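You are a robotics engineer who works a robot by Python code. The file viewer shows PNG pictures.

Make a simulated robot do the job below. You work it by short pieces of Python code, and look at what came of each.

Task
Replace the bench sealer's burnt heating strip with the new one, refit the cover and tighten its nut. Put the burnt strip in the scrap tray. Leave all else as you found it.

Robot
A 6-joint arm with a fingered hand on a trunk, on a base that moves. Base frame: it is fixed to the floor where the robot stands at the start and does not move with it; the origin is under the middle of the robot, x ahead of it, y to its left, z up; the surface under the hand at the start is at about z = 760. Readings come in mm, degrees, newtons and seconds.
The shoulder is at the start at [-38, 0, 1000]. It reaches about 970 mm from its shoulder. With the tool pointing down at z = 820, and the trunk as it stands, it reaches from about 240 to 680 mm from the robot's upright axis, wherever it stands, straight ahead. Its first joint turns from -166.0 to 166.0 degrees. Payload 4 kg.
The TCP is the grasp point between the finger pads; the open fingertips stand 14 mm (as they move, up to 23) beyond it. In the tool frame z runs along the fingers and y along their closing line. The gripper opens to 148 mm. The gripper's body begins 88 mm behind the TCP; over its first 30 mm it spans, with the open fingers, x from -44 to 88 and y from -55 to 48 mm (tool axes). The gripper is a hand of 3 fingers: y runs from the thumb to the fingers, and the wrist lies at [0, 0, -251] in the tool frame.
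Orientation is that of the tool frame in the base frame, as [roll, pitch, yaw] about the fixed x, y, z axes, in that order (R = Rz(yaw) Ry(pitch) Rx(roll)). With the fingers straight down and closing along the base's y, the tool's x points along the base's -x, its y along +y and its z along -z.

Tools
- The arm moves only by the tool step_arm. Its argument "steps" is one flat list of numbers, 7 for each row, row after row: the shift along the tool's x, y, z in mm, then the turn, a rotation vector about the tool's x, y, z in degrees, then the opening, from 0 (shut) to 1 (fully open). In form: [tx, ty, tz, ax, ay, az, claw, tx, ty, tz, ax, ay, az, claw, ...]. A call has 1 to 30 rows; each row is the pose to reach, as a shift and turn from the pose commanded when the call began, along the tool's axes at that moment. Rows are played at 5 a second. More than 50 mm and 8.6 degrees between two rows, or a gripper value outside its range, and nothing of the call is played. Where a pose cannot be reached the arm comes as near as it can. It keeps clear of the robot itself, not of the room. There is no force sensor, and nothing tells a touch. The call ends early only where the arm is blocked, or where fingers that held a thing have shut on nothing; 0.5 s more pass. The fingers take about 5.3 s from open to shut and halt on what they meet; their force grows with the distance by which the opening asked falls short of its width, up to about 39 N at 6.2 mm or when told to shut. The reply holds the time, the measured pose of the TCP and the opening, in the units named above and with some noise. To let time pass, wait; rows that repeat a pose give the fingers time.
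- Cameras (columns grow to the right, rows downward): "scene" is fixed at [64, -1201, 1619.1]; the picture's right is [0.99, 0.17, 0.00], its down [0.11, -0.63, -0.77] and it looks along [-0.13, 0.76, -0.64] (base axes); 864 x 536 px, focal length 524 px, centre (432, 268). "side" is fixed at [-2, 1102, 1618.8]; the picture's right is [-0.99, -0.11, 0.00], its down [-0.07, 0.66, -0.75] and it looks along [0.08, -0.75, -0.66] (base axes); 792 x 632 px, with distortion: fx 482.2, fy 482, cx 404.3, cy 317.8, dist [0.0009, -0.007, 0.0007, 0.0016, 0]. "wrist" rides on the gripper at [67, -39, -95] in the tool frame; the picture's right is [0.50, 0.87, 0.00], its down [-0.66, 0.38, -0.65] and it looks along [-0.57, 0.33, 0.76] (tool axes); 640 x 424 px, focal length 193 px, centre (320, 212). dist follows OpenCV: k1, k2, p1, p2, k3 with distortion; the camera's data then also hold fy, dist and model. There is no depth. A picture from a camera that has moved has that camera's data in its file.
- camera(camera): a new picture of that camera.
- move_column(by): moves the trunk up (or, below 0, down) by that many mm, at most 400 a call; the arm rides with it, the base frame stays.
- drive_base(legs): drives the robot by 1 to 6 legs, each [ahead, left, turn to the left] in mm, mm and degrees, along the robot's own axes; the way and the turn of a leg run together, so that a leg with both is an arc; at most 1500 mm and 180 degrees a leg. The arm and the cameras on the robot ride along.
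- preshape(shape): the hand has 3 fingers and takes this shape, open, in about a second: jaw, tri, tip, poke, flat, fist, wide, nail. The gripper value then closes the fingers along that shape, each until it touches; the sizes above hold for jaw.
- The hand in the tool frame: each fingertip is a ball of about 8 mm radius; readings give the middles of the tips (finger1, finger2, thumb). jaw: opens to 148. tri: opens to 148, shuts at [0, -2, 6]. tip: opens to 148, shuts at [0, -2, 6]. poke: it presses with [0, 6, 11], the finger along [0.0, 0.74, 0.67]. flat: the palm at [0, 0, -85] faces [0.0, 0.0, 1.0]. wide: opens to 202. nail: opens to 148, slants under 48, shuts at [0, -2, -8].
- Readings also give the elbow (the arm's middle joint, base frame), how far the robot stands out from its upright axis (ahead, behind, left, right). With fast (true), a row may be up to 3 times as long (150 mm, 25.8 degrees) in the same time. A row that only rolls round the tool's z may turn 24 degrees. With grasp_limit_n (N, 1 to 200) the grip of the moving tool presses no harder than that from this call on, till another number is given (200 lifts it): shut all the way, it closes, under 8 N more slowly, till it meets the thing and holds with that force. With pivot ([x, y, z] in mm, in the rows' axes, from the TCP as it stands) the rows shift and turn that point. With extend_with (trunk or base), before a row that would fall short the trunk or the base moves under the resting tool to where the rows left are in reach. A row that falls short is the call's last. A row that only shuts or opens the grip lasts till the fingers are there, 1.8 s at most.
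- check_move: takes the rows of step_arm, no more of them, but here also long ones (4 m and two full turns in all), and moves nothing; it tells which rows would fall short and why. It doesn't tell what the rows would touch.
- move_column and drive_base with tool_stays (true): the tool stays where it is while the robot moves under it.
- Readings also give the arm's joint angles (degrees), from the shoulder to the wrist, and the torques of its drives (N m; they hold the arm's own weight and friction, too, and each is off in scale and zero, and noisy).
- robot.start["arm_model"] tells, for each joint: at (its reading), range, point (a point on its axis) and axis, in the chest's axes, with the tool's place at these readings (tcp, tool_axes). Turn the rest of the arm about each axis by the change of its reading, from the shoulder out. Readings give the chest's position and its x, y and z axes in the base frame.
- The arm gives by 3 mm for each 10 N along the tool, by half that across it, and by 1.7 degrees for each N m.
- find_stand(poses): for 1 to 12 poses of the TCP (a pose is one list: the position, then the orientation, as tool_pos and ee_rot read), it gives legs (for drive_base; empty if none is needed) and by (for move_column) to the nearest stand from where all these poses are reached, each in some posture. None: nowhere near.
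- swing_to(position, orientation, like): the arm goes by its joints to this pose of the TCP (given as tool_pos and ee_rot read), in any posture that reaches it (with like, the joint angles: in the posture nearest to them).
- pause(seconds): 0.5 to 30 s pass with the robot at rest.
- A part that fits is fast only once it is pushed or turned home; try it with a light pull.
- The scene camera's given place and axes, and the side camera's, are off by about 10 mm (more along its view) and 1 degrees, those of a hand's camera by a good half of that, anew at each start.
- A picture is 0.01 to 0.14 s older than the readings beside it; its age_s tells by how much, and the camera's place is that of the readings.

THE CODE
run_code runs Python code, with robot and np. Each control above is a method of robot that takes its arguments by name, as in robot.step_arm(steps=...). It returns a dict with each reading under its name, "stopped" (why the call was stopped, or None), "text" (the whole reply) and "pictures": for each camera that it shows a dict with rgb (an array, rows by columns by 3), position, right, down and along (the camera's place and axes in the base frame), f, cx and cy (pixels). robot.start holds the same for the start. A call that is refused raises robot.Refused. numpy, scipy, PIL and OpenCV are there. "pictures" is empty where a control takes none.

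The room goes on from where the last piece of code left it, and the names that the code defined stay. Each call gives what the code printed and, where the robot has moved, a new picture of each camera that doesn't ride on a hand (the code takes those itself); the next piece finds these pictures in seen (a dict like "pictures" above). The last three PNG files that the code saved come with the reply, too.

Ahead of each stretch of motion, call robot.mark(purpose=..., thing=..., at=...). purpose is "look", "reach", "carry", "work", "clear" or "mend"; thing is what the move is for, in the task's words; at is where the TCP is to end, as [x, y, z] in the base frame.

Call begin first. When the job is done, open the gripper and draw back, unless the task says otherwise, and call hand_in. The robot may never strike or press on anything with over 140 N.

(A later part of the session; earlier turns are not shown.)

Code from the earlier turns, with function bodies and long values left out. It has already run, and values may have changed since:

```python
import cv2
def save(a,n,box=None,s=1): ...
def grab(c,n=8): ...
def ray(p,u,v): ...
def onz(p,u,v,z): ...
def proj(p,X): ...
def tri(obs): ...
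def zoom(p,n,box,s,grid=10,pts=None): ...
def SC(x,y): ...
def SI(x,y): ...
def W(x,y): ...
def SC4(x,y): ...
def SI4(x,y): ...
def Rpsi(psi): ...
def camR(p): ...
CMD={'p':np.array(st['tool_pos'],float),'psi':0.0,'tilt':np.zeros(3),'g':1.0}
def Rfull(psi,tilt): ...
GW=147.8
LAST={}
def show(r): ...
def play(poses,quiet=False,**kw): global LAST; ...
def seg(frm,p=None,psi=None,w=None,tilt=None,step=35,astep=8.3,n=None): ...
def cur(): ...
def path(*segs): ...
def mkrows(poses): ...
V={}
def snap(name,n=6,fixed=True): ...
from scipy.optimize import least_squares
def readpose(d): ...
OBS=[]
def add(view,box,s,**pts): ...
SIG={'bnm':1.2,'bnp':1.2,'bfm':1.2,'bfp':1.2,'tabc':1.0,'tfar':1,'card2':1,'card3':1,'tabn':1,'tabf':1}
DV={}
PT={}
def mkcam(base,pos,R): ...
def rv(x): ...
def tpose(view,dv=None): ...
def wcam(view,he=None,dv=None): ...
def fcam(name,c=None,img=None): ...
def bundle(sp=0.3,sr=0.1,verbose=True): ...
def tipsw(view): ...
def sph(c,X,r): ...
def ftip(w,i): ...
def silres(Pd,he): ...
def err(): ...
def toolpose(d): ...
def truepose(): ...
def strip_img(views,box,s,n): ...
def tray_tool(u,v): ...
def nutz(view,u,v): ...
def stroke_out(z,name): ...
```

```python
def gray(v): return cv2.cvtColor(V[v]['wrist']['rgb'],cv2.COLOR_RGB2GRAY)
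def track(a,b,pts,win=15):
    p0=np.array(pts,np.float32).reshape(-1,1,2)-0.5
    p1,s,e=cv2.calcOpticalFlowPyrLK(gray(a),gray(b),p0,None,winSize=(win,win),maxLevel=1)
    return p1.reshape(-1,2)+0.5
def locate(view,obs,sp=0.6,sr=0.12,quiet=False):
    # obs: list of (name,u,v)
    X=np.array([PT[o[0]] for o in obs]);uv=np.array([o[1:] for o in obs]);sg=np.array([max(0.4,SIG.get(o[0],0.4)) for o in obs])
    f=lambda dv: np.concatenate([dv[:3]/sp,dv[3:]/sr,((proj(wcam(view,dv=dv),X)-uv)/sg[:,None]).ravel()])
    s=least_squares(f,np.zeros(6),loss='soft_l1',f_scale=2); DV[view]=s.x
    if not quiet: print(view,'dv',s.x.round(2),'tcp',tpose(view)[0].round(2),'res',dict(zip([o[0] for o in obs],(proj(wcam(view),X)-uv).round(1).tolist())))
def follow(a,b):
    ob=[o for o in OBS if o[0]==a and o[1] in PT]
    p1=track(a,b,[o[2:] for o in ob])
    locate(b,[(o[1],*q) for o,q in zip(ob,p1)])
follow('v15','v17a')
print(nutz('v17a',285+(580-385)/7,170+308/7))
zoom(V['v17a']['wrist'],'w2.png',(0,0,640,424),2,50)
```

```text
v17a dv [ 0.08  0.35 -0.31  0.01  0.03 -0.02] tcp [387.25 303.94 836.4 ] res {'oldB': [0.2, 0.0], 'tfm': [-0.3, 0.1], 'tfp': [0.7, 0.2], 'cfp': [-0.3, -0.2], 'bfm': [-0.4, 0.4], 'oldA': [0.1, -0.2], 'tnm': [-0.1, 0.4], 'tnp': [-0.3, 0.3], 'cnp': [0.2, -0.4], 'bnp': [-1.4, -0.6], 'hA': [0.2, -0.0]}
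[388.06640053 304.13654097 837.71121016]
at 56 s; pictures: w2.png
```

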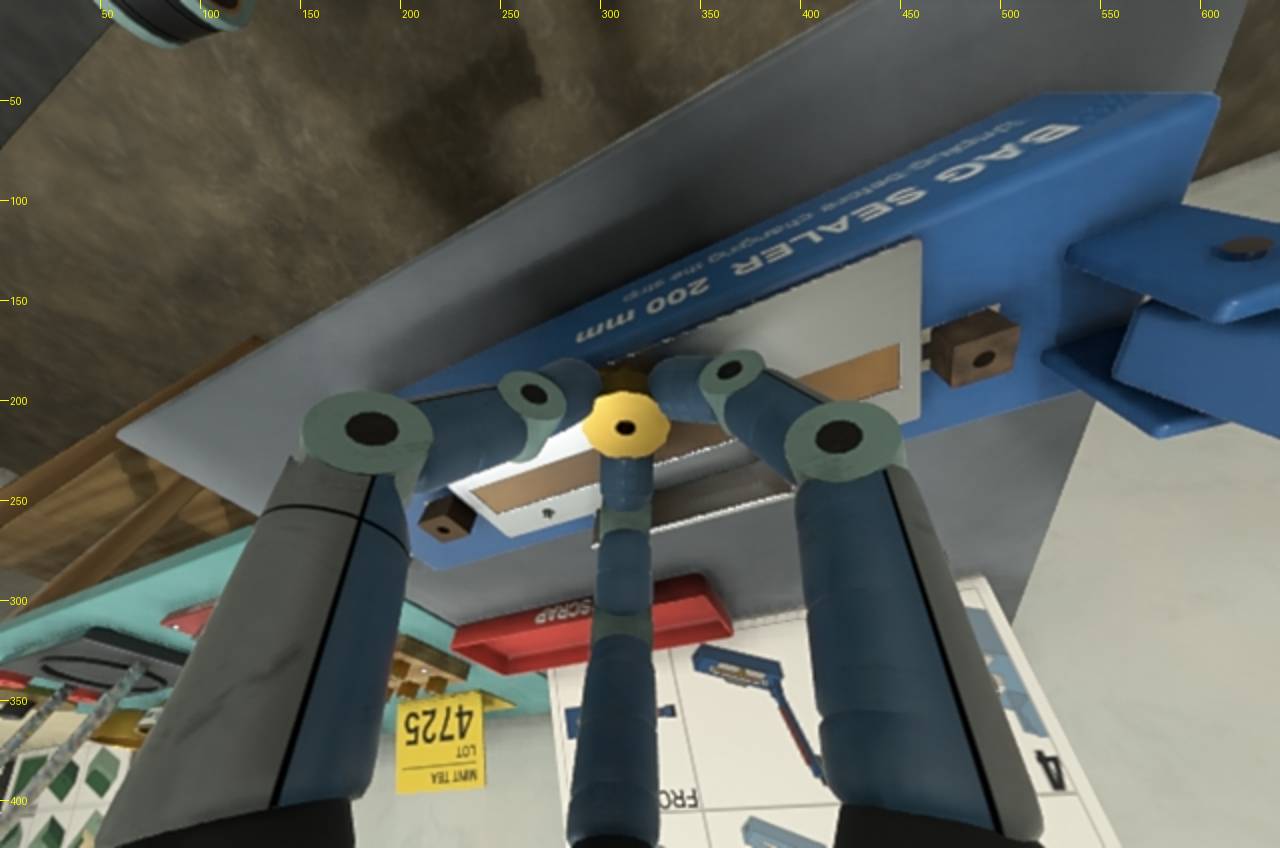

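```python
play(path(dict(psi=120,astep=20)))
err(); snap('v18',fixed=False)
strip_img(['v16','v18'],(285,170,340,240),7,'w3.png')
follow('v16','v18')
```

```text
{'stopped': None, 'clock': 58.3, 'tool_pos': [387.9, 303.6, 836.7], 'ee_rot': [179.8, -0.1, -59.7], 'grip_width': 22.9, 'fingertips': [[14.4, 10.5, 5.2], [-15.8, 8.2, 5.3], [0.4, -16.2, 3.5]], 'joint angles': [-37.2, 24.8, 0.0, 97.9, -9.1, 48.8, -167.6], 'joint torques': [-2.76, -28.02, -0.43, -11.14, 0.59, 0.42, -0.07]}
true [387.63 303.99 837.37] err [-0.67 -0.81 -2.43] [-0.16  0.16  0.25]
v18 dv [ 0.93  0.19 -0.67  0.04  0.    0.05] tcp [388.56 304.19 836.7 ] res {'tnp': [-0.0, 0.2], 'tnm': [-0.2, 0.0], 'cnm': [0.0, -0.2], 'hA': [0.1, -0.4], 'tabn': [0.0, 0.0]}
at 58 s; pictures: scene, side, w3.png
```

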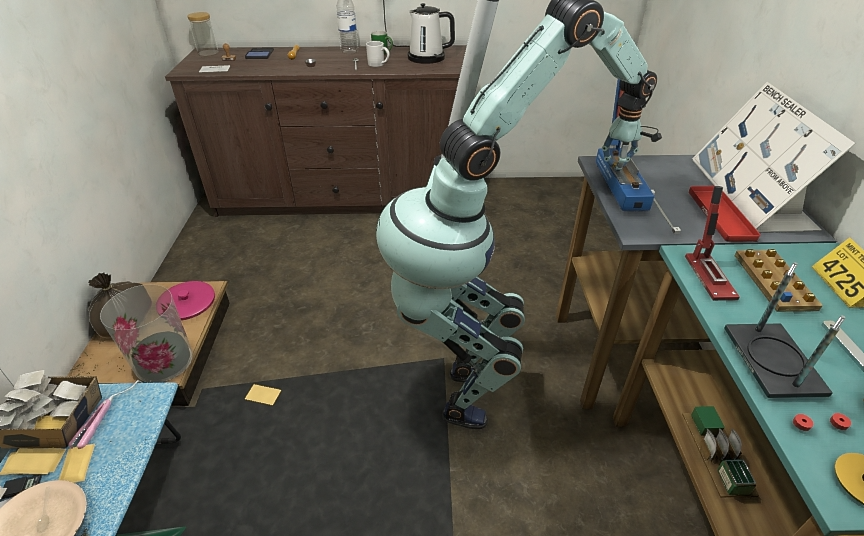

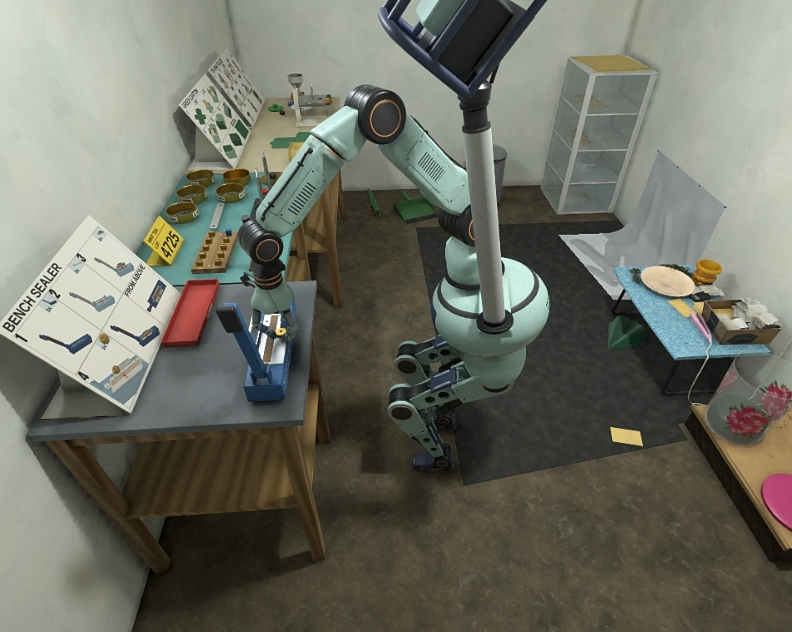

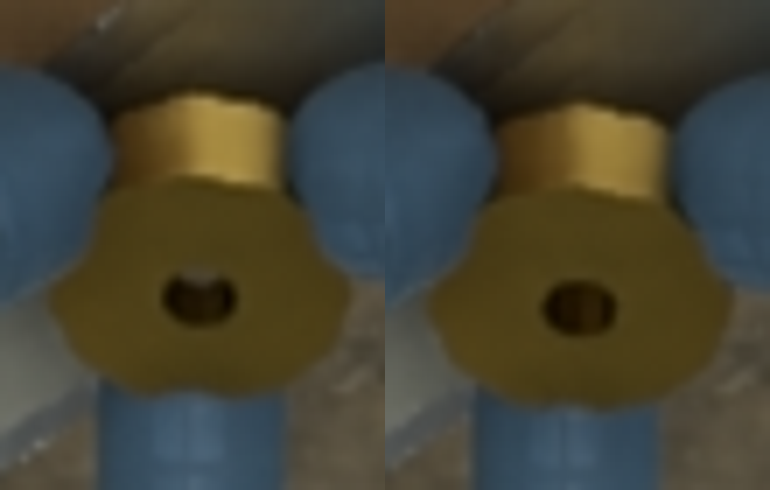

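```python
print(nutz('v18',285+(580-385)/7,170+308/7))
robot.mark(purpose='work',thing='nut',at=[388.2,304.8,841])
e=stroke_out(837.6,'v19')
strip_img(['v15','v17a','v19a'],(285,170,340,240),7,'w3.png')
follow('v15','v19a')
```

```text
[387.98805916 304.0494436  838.35532275]
open radii [29.4 28.9 29. ]
{'stopped': None, 'clock': 66.4, 'tool_pos': [386.9, 304.8, 836.3], 'ee_rot': [-179.8, -0.2, -35.2], 'grip_width': 22.6, 'fingertips': [[15.8, 8.9, 5.2], [-15.5, 9.6, 5.1], [-0.2, -16.3, 4.6]], 'joint angles': [-37.3, 24.6, 0.0, 98.4, -9.3, 48.0, 168.1], 'joint torques': [-1.17, -23.45, -0.23, -8.8, 0.01, 0.3, -0.03]}
true [386.92 305.39 836.66] err [-1.38  0.59 -0.94] [ 0.06 -0.28 -0.2 ]
{'stopped': None, 'clock': 68.8, 'tool_pos': [387.0, 303.4, 837.0], 'ee_rot': [-179.9, 0.0, 135.0], 'grip_width': 22.7, 'fingertips': [[15.8, 8.9, 5.2], [-15.5, 9.6, 5.1], [0.3, -16.3, 5.0]], 'joint angles': [-37.2, 24.6, 0.0, 98.2, -9.1, 48.6, -2.3], 'joint torques': [-1.82, -30.37, -0.03, -14.38, 0.23, -0.57, -0.05]}
true [386.58 303.6  837.02] err [-1.72 -1.2  -3.78] [-0.02  0.14 -0.02]
v19a dv [ 0.64  0.45  0.13 -0.02  0.01 -0.06] tcp [387.22 304.05 837.14] res {'oldB': [0.2, 0.2], 'tfm': [0.4, -0.3], 'tfp': [0.2, 0.3], 'cfp': [-0.3, -0.2], 'bfm': [-0.8, 0.3], 'oldA': [0.2, -0.1], 'tnm': [-0.2, 0.5], 'tnp': [-0.1, 0.6], 'cnp': [0.1, -0.5], 'bnp': [-3.1, -0.9], 'hA': [0.1, -0.0]}
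at 69 s; pictures: scene, side, w3.png
```

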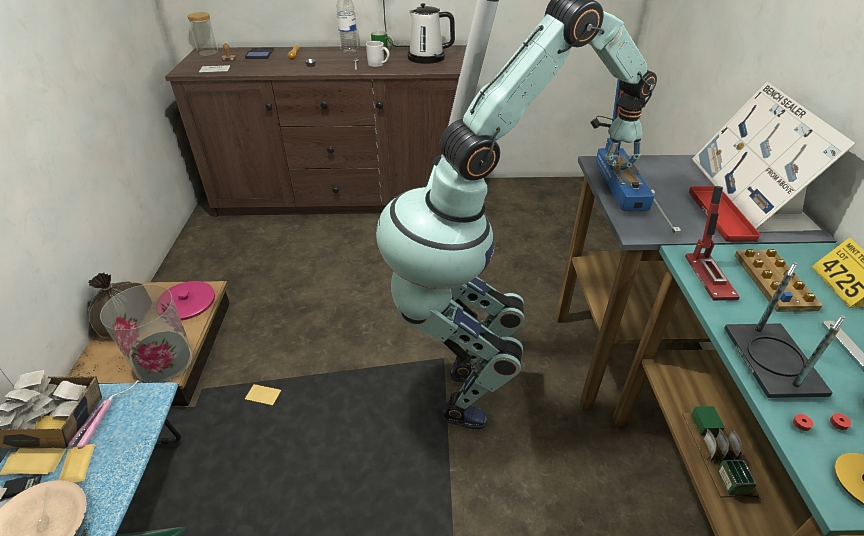

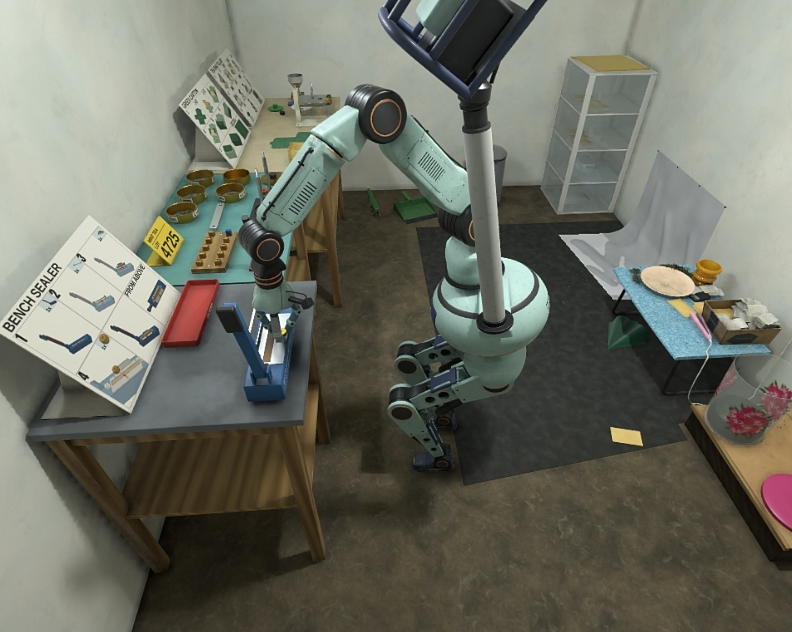

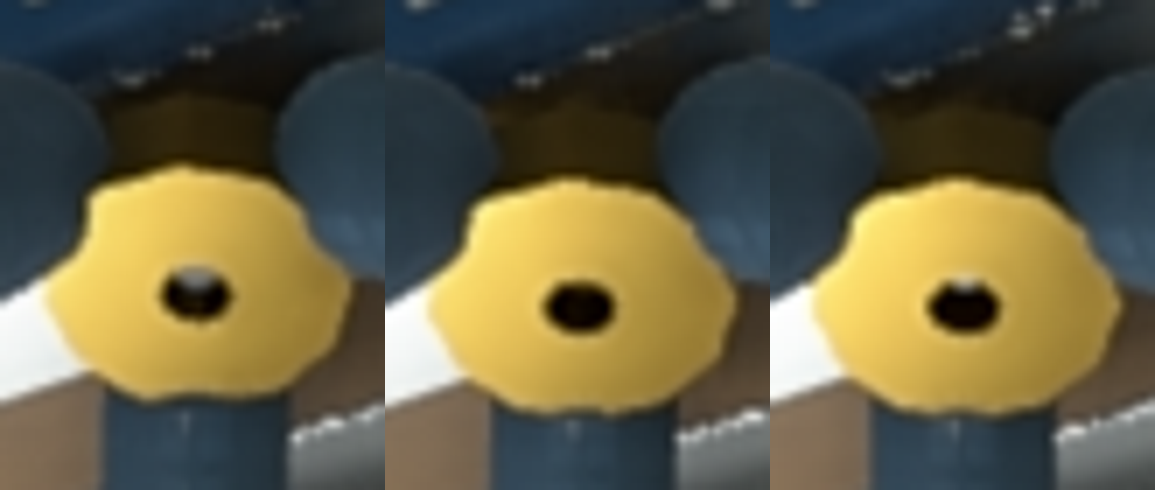

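```python
def hole_center(view,guess=(312.5,213),r=9):
    a=V[view]['wrist']['rgb'].astype(float)
    u0,v0=int(guess[0]),int(guess[1])
    s=a[v0-r:v0+r+1,u0-r:u0+r+1]
    y=s[...,0]+s[...,1]-2*s[...,2]
    y=cv2.resize(y,None,fx=8,fy=8,interpolation=cv2.INTER_CUBIC)
    bg=np.median(np.concatenate([y[0],y[-1],y[:,0],y[:,-1]]))
    m=(y<0.72*bg).astype(np.uint8)
    pts=np.argwhere(m)[:,::-1].astype(np.int32)
    h=cv2.convexHull(pts);M=cv2.moments(h)
    return u0-r+(M['m10']/M['m00']+0.5)/8, v0-r+(M['m01']/M['m00']+0.5)/8
for v in ['v5','v6','v7','v15','v16','v17a','v18','v19a']:
    uv=hole_center(v); print(v,np.round(uv,2),nutz(v,*uv).round(2))
play(path(dict(psi=120,astep=20)))
err(); snap('v20',fixed=False)
strip_img(['v16','v18','v20'],(285,170,340,240),7,'w3.png')
follow('v16','v20'); print(nutz('v20',*hole_center('v20')))
```

```text
v5 [313.18 212.62] [388.08 304.13 835.  ]
v6 [311.37 213.45] [387.77 304.15 835.65]
v7 [311.83 212.44] [387.95 304.4  835.31]
v15 [313.35 212.  ] [388.15 304.4  836.28]
v16 [313.55 212.37] [387.92 303.93 837.24]
v17a [313.17 214.08] [388.12 304.31 837.77]
v18 [312.62 214.12] [388.06 304.17 838.47]
v19a [313.05 213.84] [388.13 304.33 838.23]
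{'stopped': None, 'clock': 71.1, 'tool_pos': [387.7, 304.3, 837.6], 'ee_rot': [179.8, -0.1, -59.9], 'grip_width': 22.8, 'fingertips': [[15.8, 8.9, 5.2], [-13.5, 8.8, 5.7], [0.5, -16.2, 3.3]], 'joint angles': [-37.3, 24.8, 0.0, 97.8, -9.2, 49.0, -167.2], 'joint torques': [-1.71, -28.58, 0.02, -10.83, 0.41, 0.09, -0.02]}
true [388.37 303.87 837.84] err [ 0.07 -0.93 -2.96] [-0.24  0.1   0.11]
v20 dv [ 0.05  0.69 -0.32  0.02  0.    0.07] tcp [388.42 304.56 837.52] res {'tnp': [-0.1, 0.3], 'tnm': [-0.1, -0.0], 'cnm': [0.1, -0.2], 'hA': [-0.1, -0.2], 'tabn': [-0.1, 0.5]}
[388.15624152 304.31684391 839.22800064]
at 71 s; pictures: scene, side, w3.png
```

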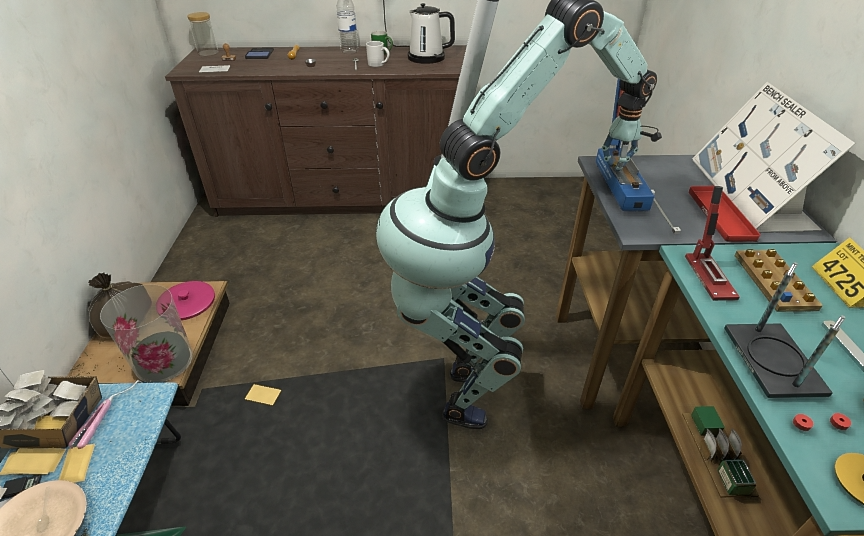

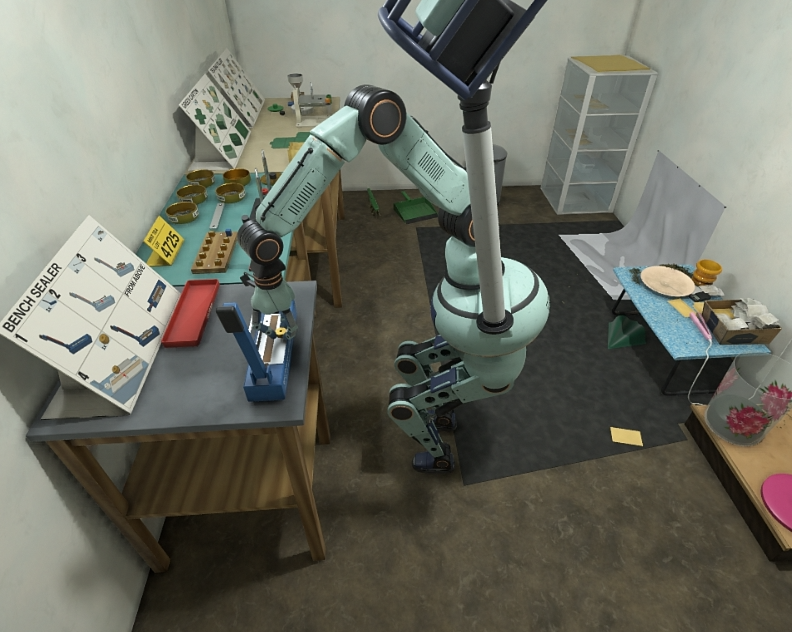

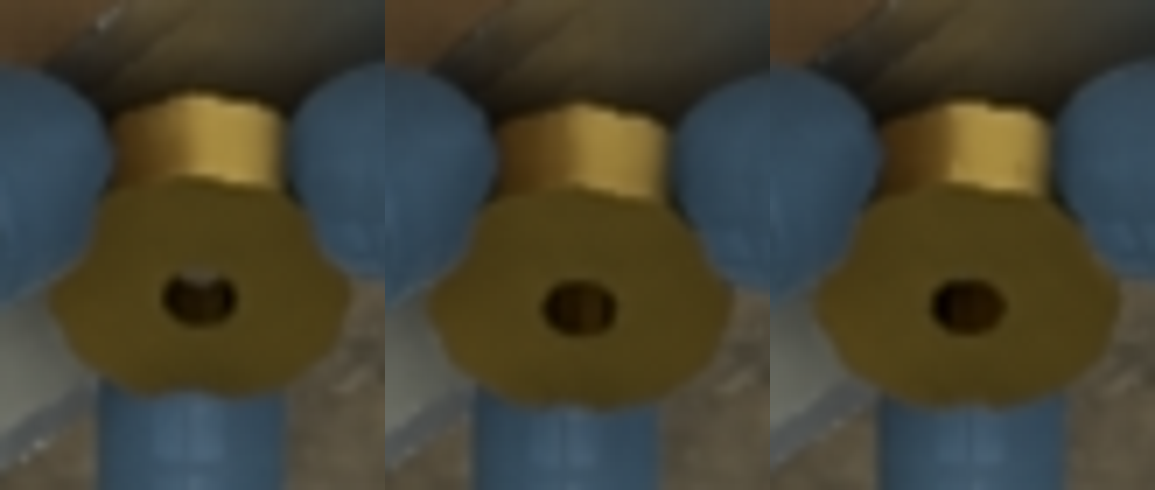

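```python
TURN=1340
def full_out(z,name):
    global TURN
    robot.mark(purpose='work',thing='nut',at=[388.2,304.6,z+3.5])
    play(path(dict(p=[388.3,304.8,z],n=1),dict(w=42,n=1),dict(p=[388.3,304.8,max(z+0.5,842)],n=1)),quiet=True)
    rr=[np.hypot(*t[:2]) for t in LAST['fingertips']]; print('open radii',np.round(rr,1))
    assert min(rr)>25
    play(path(dict(psi=-215,astep=22.5),dict(p=[388.3,304.8,z],n=1),dict(w=0,n=1)),quiet=True)
    print('grip',LAST['grip_width']); err()
    play(path(dict(p=CMD['p']+[0,0,3.3],psi=120,astep=20)))
    TURN+=335
    e,a=err(); snap(name,fixed=False); follow('v16',name)
    nz=nutz(name,*hole_center(name)); lag=CMD['p'][2]-tpose(name)[0][2]
    print('turn',TURN,'nut',nz.round(2),'lag',lag.round(2))
    return nz[2],lag
nz,lag=full_out(838.5,'v21')
strip_img(['v18','v20','v21'],(285,170,340,240),7,'w3.png')
```

```text
open radii [28.3 29.2 28.1]
grip 22.3
true [387.84 305.08 837.07] err [-0.46  0.28 -1.43] [0.2  0.04 0.18]
{'stopped': None, 'clock': 83.2, 'tool_pos': [389.6, 301.8, 842.8], 'ee_rot': [180.0, -0.4, -59.7], 'grip_width': 22.8, 'fingertips': [[6.4, 13.5, 1.2], [-21.5, 2.7, 4.8], [0.1, -15.2, 4.5]], 'joint angles': [-37.2, 24.4, 0.0, 97.7, -9.4, 49.2, -167.4], 'joint torques': [-4.46, -22.95, 0.08, -8.13, 1.96, -0.41, -0.05]}
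true [389.77 302.84 842.1 ] err [ 1.47 -1.96  0.3 ] [-0.28 -0.17  0.24]
v21 dv [ 0.6  -0.38 -0.63  0.03 -0.02  0.06] tcp [390.37 302.47 841.47] res {'tnp': [-0.2, 0.0], 'tnm': [0.1, 0.3], 'cnm': [-0.1, -0.5], 'hA': [0.2, -0.3], 'tabn': [0.3, 0.6]}
turn 1675 nut [389.66 306.47 842.59] lag 0.33
at 83 s; pictures: scene, side, w3.png
```

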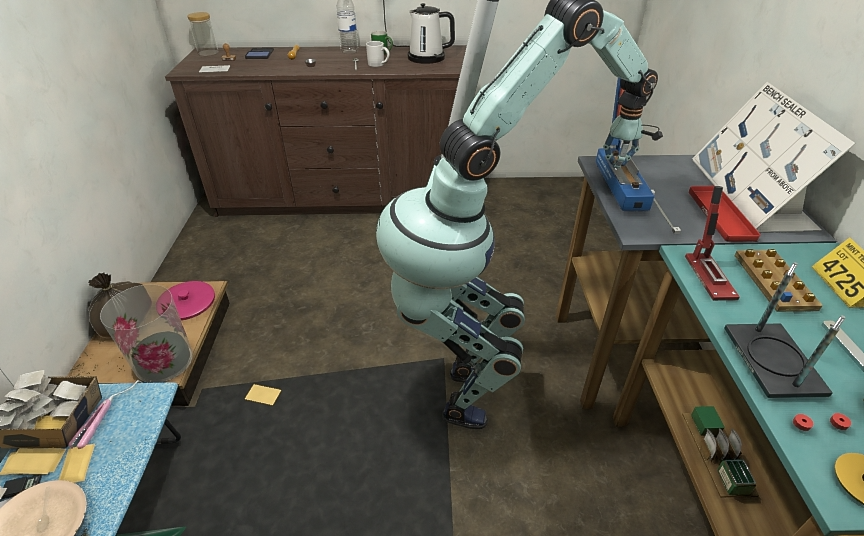

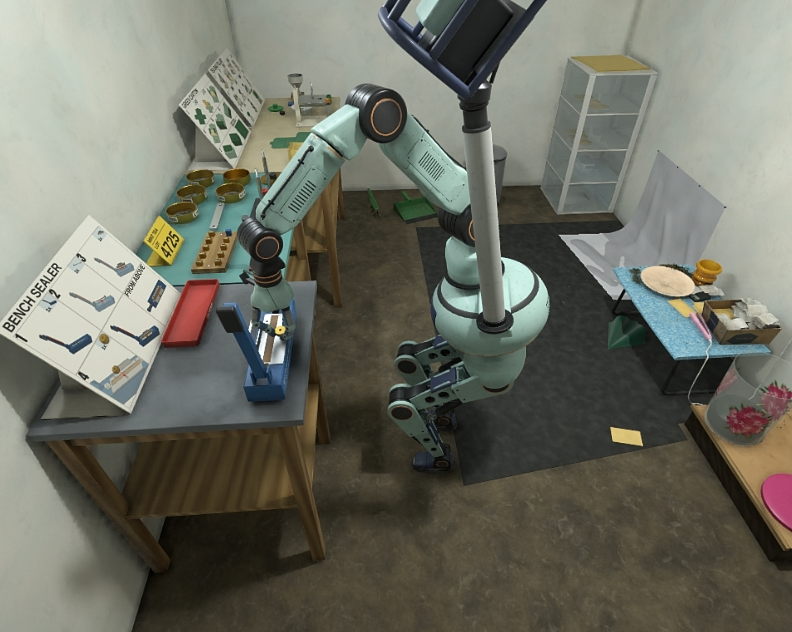

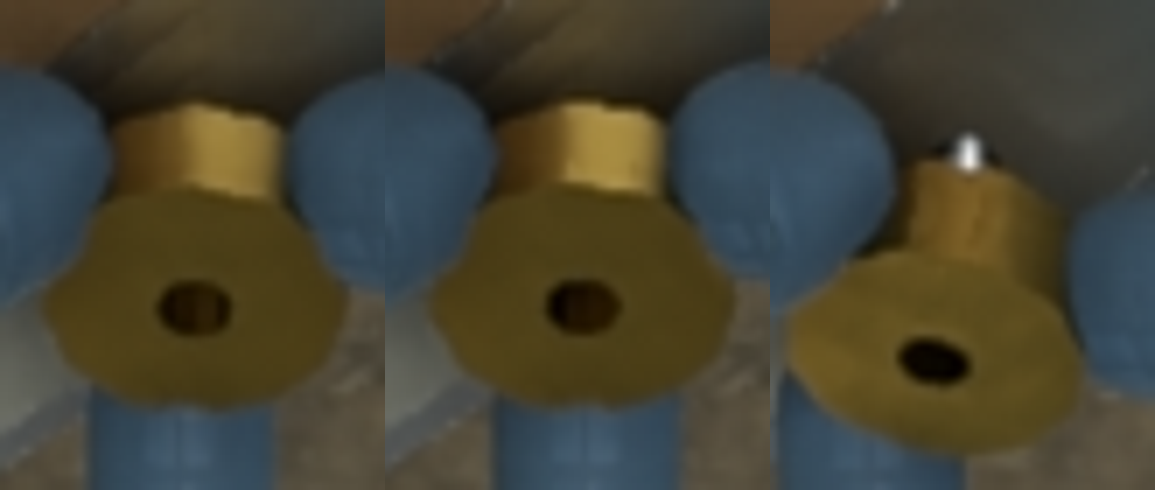

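```python
snap('v21b')
c=wcam('v21')
zoom(c,'w1.png',(230,150,400,280),8,10,[proj(c,[*PT['nut'][:2],z]) for z in (819.3,824,828,832,836,840)])
zoom(V['v21b']['side'],'si.png',(250,300,310,360),14)
zoom(V['v21b']['scene'],'sc.png',(590,135,650,195),14)
```

```text
at 83 s; pictures: w1.png, si.png, sc.png
```

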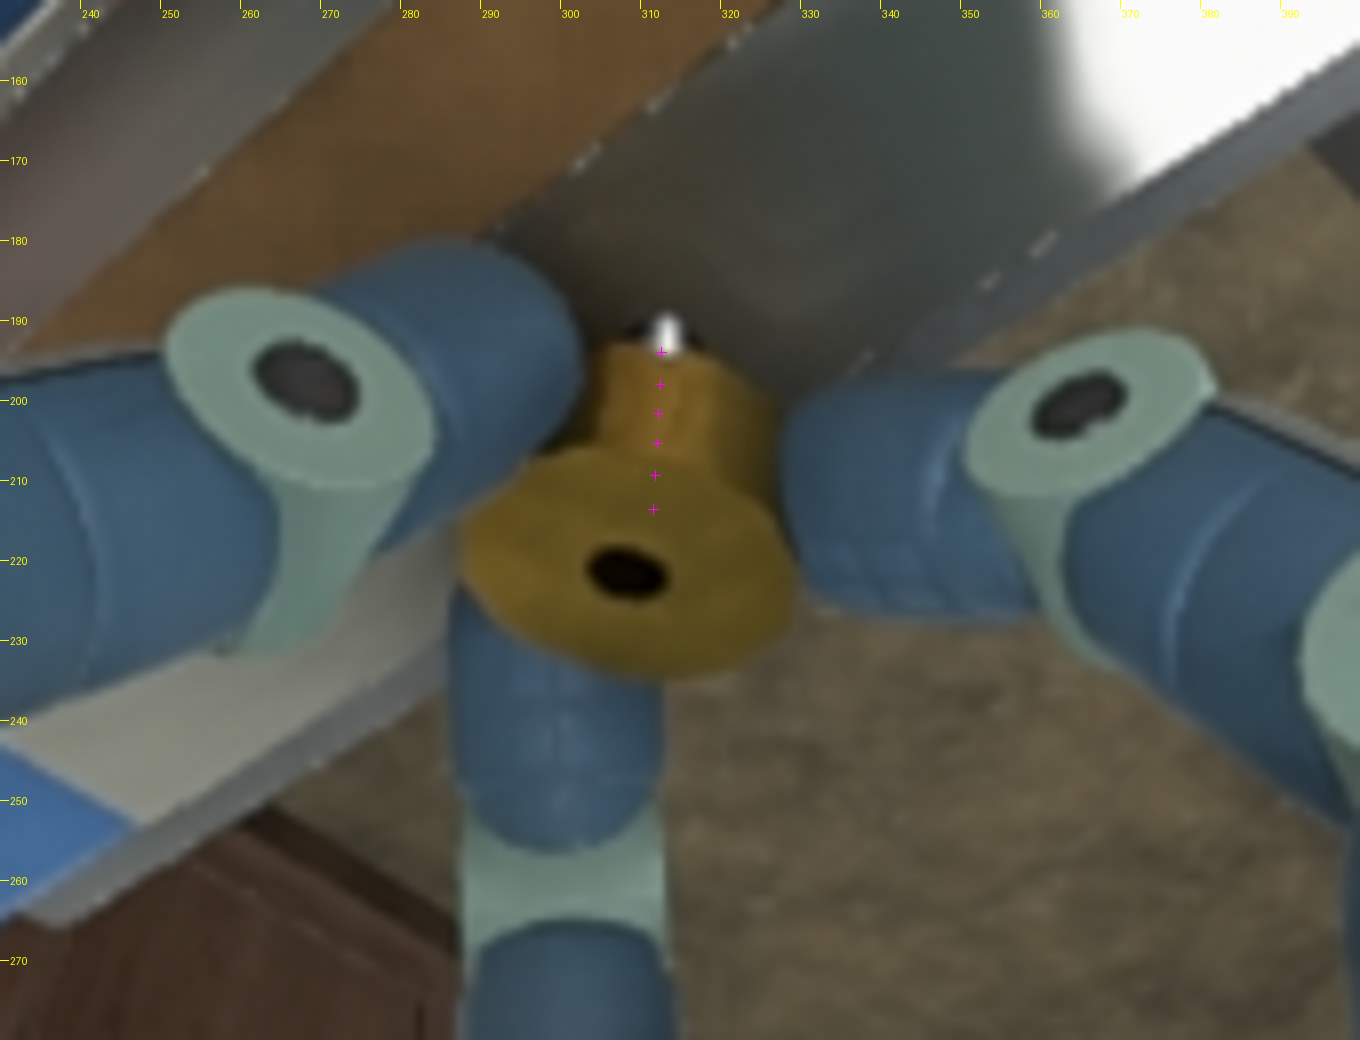

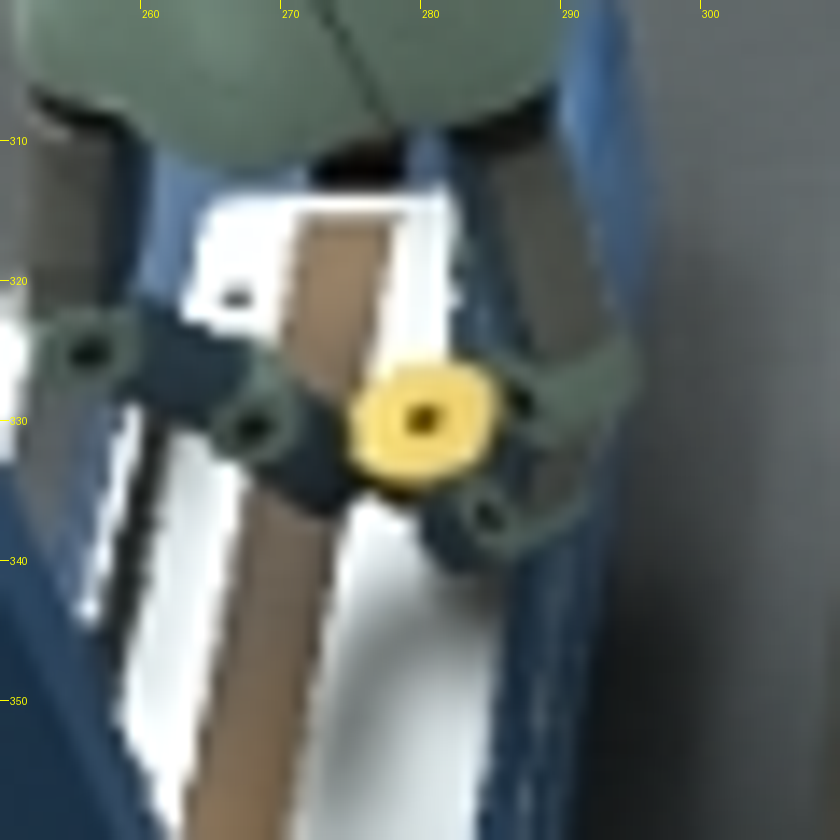

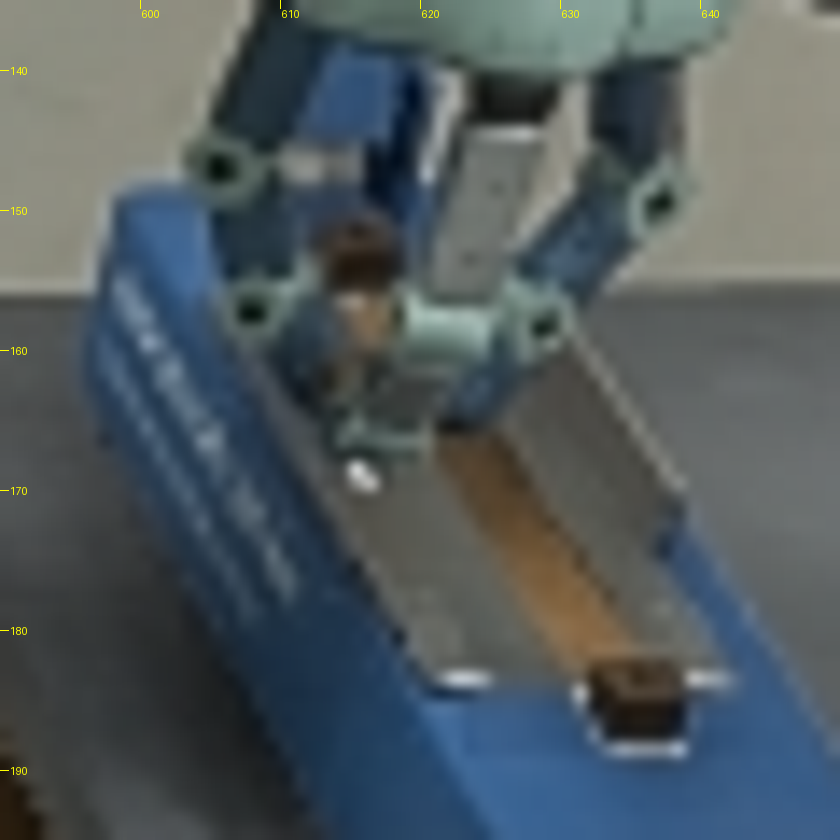

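```python
c=wcam('v21')
X,e=tri([(c,230+628/8,150+572/8),(fcam('side'),250+423/14,300+420/14)]);print(X,e)
def fit_circle(c,uvs,X0,rad,hole=None,extra=None):
    def f(x):
        n=np.array([x[3],x[4],1]);n/=np.linalg.norm(n);out=[]
        for uv in uvs:
            o,d=ray(c,*uv);P_=o+d*((x[:3]-o)@n)/(d@n);out.append(np.linalg.norm(P_-x[:3])-rad)
        if hole is not None: out+=list((proj(c,x[:3])-hole))
        out+=list((x[:3]-X0)/3)
        return out
    s=least_squares(f,[*X0,0,0]);n=np.array([s.x[3],s.x[4],1]);n/=np.linalg.norm(n)
    return s.x[:3],n,np.round(s.fun,1)
uvs=[(230+x/8,150+y/8) for x,y in [(462,545),(500,625),(560,657),(640,680),(700,678),(770,648),(797,590),(770,530),(700,478),(610,447),(530,457)]]
Xc,n,r_=fit_circle(c,uvs,X,12.7,np.array([230+628/8,150+572/8]));print(Xc,n,np.degrees(np.arccos(n[2])),r_,'bottom',Xc-16*n)
print(np.round(tipsw('v21'),1))
# stud top from earlier views
print(tri([(wcam('v2'),220+176/5,467/5),(wcam('v3'),200+636/6,130+172/6),(wcam('v4'),200+659/6,110+583/6)]))
```

```text
[387.56021115 306.7665522  845.0726054 ] [0.2, 0.2]
[387.4182287  306.81739019 845.22964769] [-4.22295332e-04  1.86814178e-01  9.82395177e-01] 10.766949164185268 [-0.2  0.5 -0.2 -0.  -0.1  0.1  0.1 -0.2 -0.4  0.2  0.1 -0.2  0.2 -0.
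  0.   0.1] bottom [387.42498543 303.82836335 829.51132485]
[[381.9 290.1 840.3]
 [377.2 319.6 836.5]
 [403.6 310.  837. ]]
(array([387.42487972, 304.22931152, 832.89237334]), [0.1, 0.2, 0.1])
at 83 s; pictures: none, as the robot has not moved
```

```python
robot.mark(purpose='mend',thing='nut',at=[388.2,304.6,841])
play(path(dict(p=[388.2,304.6,841],n=2)),grasp_limit_n=8)
err(); snap('v22'); follow('v16','v22')
c=wcam('v22')
zoom(c,'w1.png',(230,150,400,280),8,10,[proj(c,[*PT['nut'][:2],z]) for z in (819.3,824,828,832,836,840)])
```

```text
{'stopped': None, 'clock': 84.8, 'tool_pos': [387.7, 303.8, 841.2], 'ee_rot': [179.9, -0.2, -60.1], 'grip_width': 22.1, 'fingertips': [[15.1, 8.8, 4.5], [-15.6, 10.5, 6.7], [0.5, -17.6, 6.1]], 'joint angles': [-37.4, 24.4, 0.0, 97.9, -9.3, 49.0, -167.0], 'joint torques': [-1.67, -22.45, 0.04, -8.09, 0.29, 0.03, -0.02]}
true [387.88 304.26 840.7 ] err [-0.32 -0.34 -0.3 ] [-0.16 -0.06 -0.14]
v22 dv [ 0.33 -0.18 -0.48  0.02 -0.    0.11] tcp [388.21 304.09 840.23] res {'tnp': [-0.1, 0.3], 'tnm': [-0.1, 0.2], 'cnm': [0.2, -0.6], 'hA': [-0.1, -0.2], 'tabn': [0.2, 0.6]}
at 85 s; pictures: scene, side, w1.png
```

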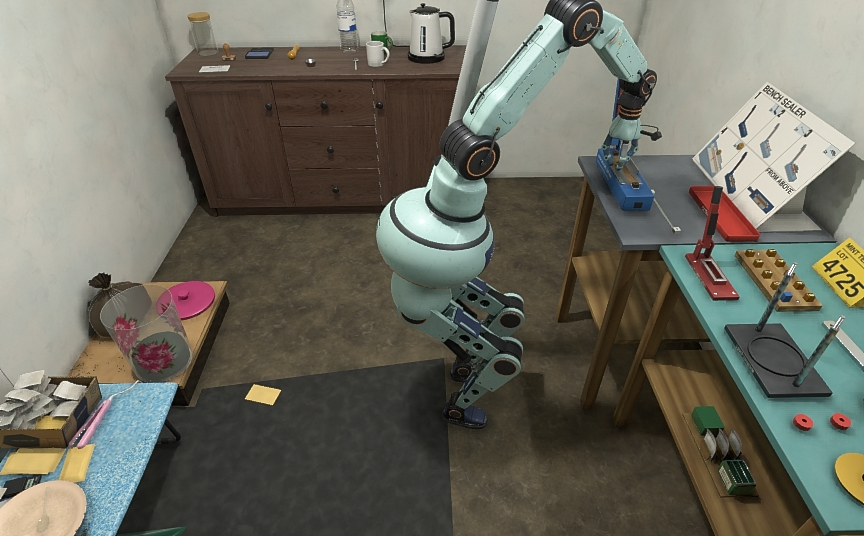

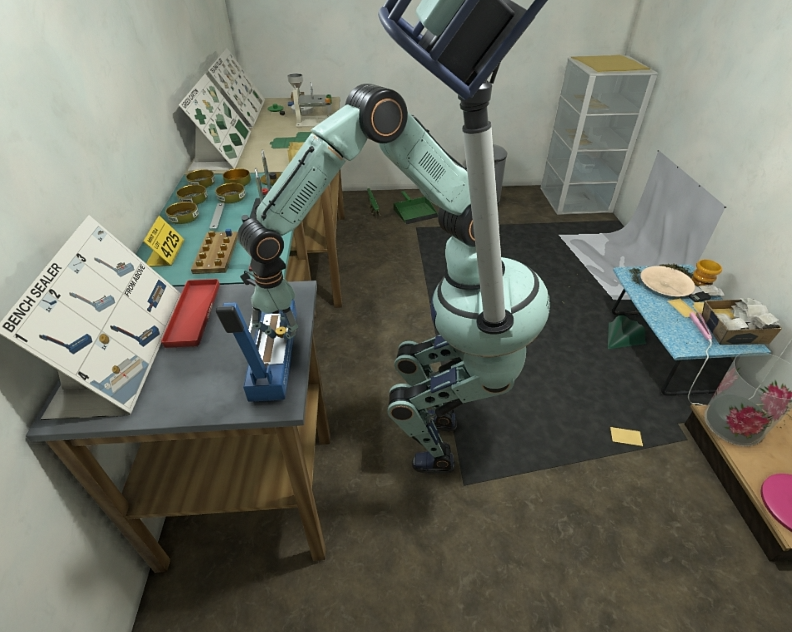

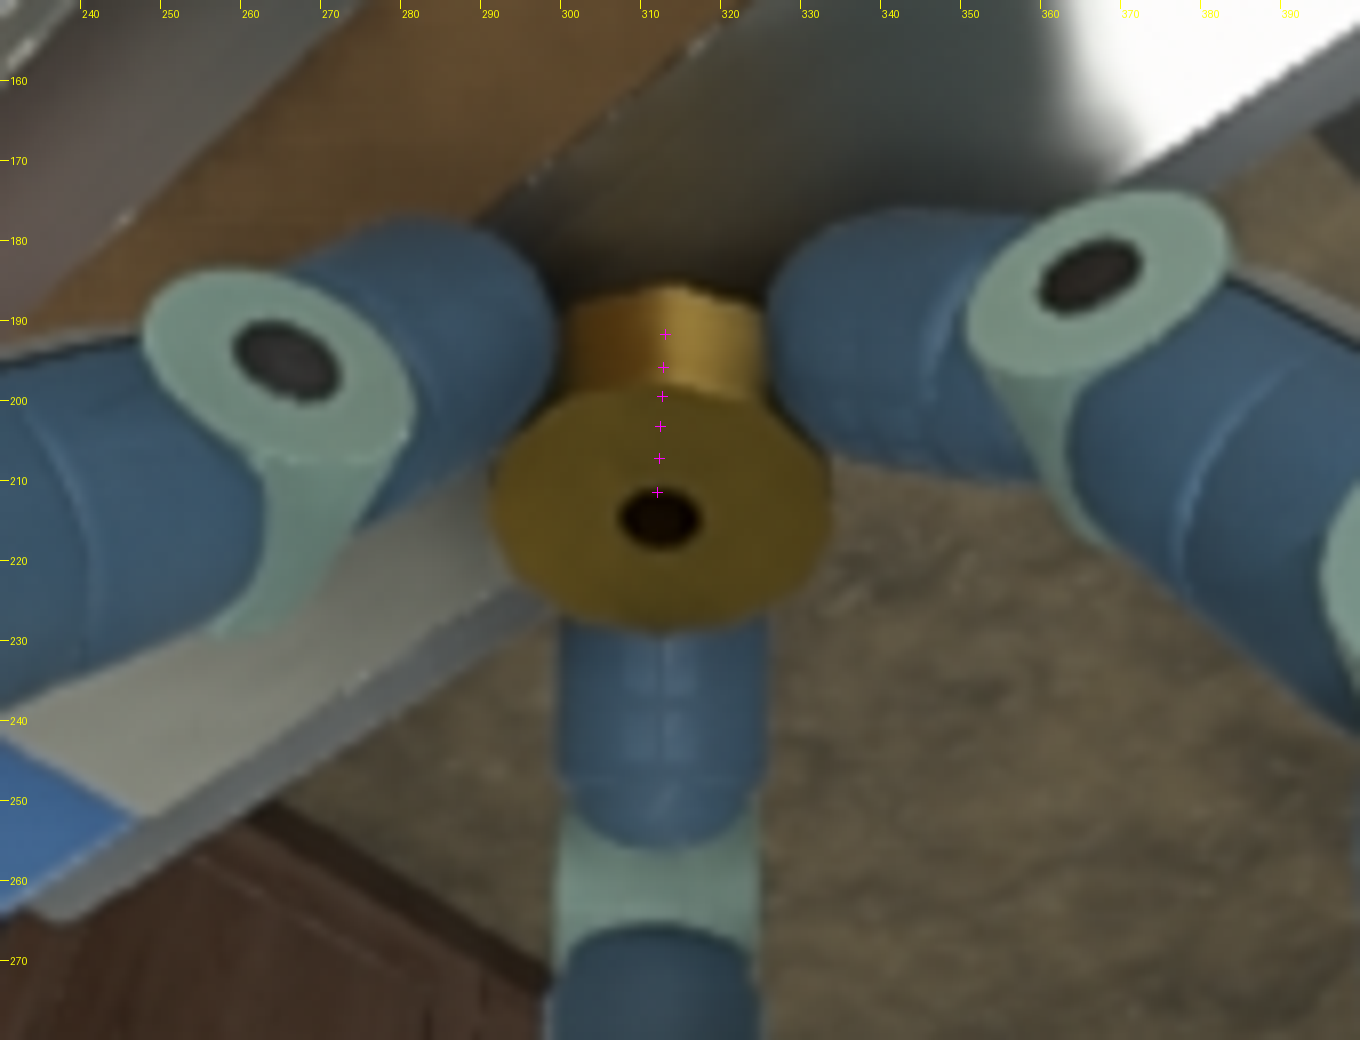

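```python
print(nutz('v22',*hole_center('v22')))
O=(PT['oldA']+PT['oldB'])/2; u=PT['oldB']-PT['oldA'];u[2]=0;print(np.linalg.norm(u));u/=np.linalg.norm(u);vv=np.array([u[1],-u[0],0])
ANG=np.degrees(np.arctan2(-u[0],u[1]));print(O,ANG)
def UV(X): return np.array([(X-O)@u,(X-O)@vv,X[2]])
def XY(a,b,z): return np.array([*(O+a*u+b*vv)[:2],z])
for k in PT: print(k,UV(PT[k]).round(1))
def smooth(pts,psi=None,w=None,tilt=None,step=30,astep=8.0,rad=25,f0=0.0,f1=1.0,frm=None):
    # rounded polyline from the current pose through pts; turn between fractions f0..f1
    f=cur() if frm is None else frm
    P_=[f[0]]+[np.array(p,float) for p in pts]; Q=[P_[0]]
    for a,b,c_ in zip(P_[:-2],P_[1:-1],P_[2:]):
        r1=min(rad,np.linalg.norm(a-b)*0.5);r2=min(rad,np.linalg.norm(c_-b)*0.5)
        s=b+(a-b)/np.linalg.norm(a-b)*r1;e=b+(c_-b)/np.linalg.norm(c_-b)*r2
        Q+=[(1-t)**2*s+2*t*(1-t)*b+t*t*e for t in np.linspace(0,1,9)]
    Q.append(P_[-1]);Q=np.array(Q);L_=np.r_[0,np.cumsum(np.linalg.norm(np.diff(Q,axis=0),axis=1))]
    psi=f[1] if psi is None else psi; tl=f[2] if tilt is None else np.array(tilt,float); g=f[3] if w is None else w/GW
    n=int(max(2,np.ceil(L_[-1]*1.35/step),np.ceil((abs(psi-f[1])+np.linalg.norm(tl-f[2]))/astep/(f1-f0))))
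    out=[]
    for k in range(1,n+1):
        t=k/n; s=0.3*t+0.7*(3*t*t-2*t**3); a=np.clip((t-f0)/(f1-f0),0,1)
        out.append((np.array([np.interp(s*L_[-1],L_,Q[:,i]) for i in range(3)]),f[1]+(psi-f[1])*a,f[2]+(tl-f[2])*a,f[3]+(g-f[3])*a))
    return out
NUTP=np.array([448,80,773.])
robot.mark(purpose='carry',thing='nut',at=NUTP.tolist())
play(path(dict(p=[388.2,304.6,860],step=5)))
err();snap('v23',fixed=False)
zoom(V['v23']['wrist'],'w1.png',(230,130,400,260),8,10)
```

```text
[387.91211825 303.93471735 842.92498962]
200.58895243100164
[414.5517861  309.32325669 827.6418794 ] 10.720028894888474
bfm [148.1 -41.  814.1]
bfp [147.2  41.1 814.6]
bnm [-148.3  -39.7  815.1]
bnp [-148.2   39.9  815.3]
card2 [-258.2  441.1 1026.9]
card3 [161.6 294.  765.6]
cnm [-88.3 -38.7 818.9]
cnp [-87.7  26.  819.6]
newA [-253.3   77.8  771.8]
newB [-53.1  77.3 771.3]
nut [-1.000e-01 -2.700e+01  8.356e+02]
oldA [-100.3    0.   827.8]
tabc [-303.2  -84.3  759.3]
tabf [ 39.6  24.5 837.6]
tabn [-39.7  24.5 837.4]
tfar [202.4 -84.7 758.5]
tfm [ 81.8  -9.2 819.2]
tfp [ 81.9   9.  819.3]
tnm [-82.4  -8.9 819.4]
tnp [-82.3   9.2 819.2]
oldB [100.3   0.  827.5]
cfp [ 87.9  25.7 819.1]
hA [-60.3  17.2 819.3]
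hB [ 60.1  17.1 819.5]
{'stopped': None, 'clock': 86.1, 'tool_pos': [388.4, 304.2, 859.9], 'ee_rot': [-180.0, -0.2, -60.1], 'grip_width': 22.2, 'fingertips': [[15.3, 9.5, 5.5], [-17.7, 9.2, 5.6], [0.2, -17.0, 4.9]], 'joint angles': [-37.6, 22.8, 0.0, 97.1, -9.0, 51.4, -167.2], 'joint torques': [-1.31, -21.73, -0.23, -9.54, 0.01, -0.1, -0.11]}
true [388.7  304.09 859.59] err [ 0.5  -0.51 -0.41] [-0.15 -0.11 -0.11]
at 86 s; pictures: scene, side, w1.png
```

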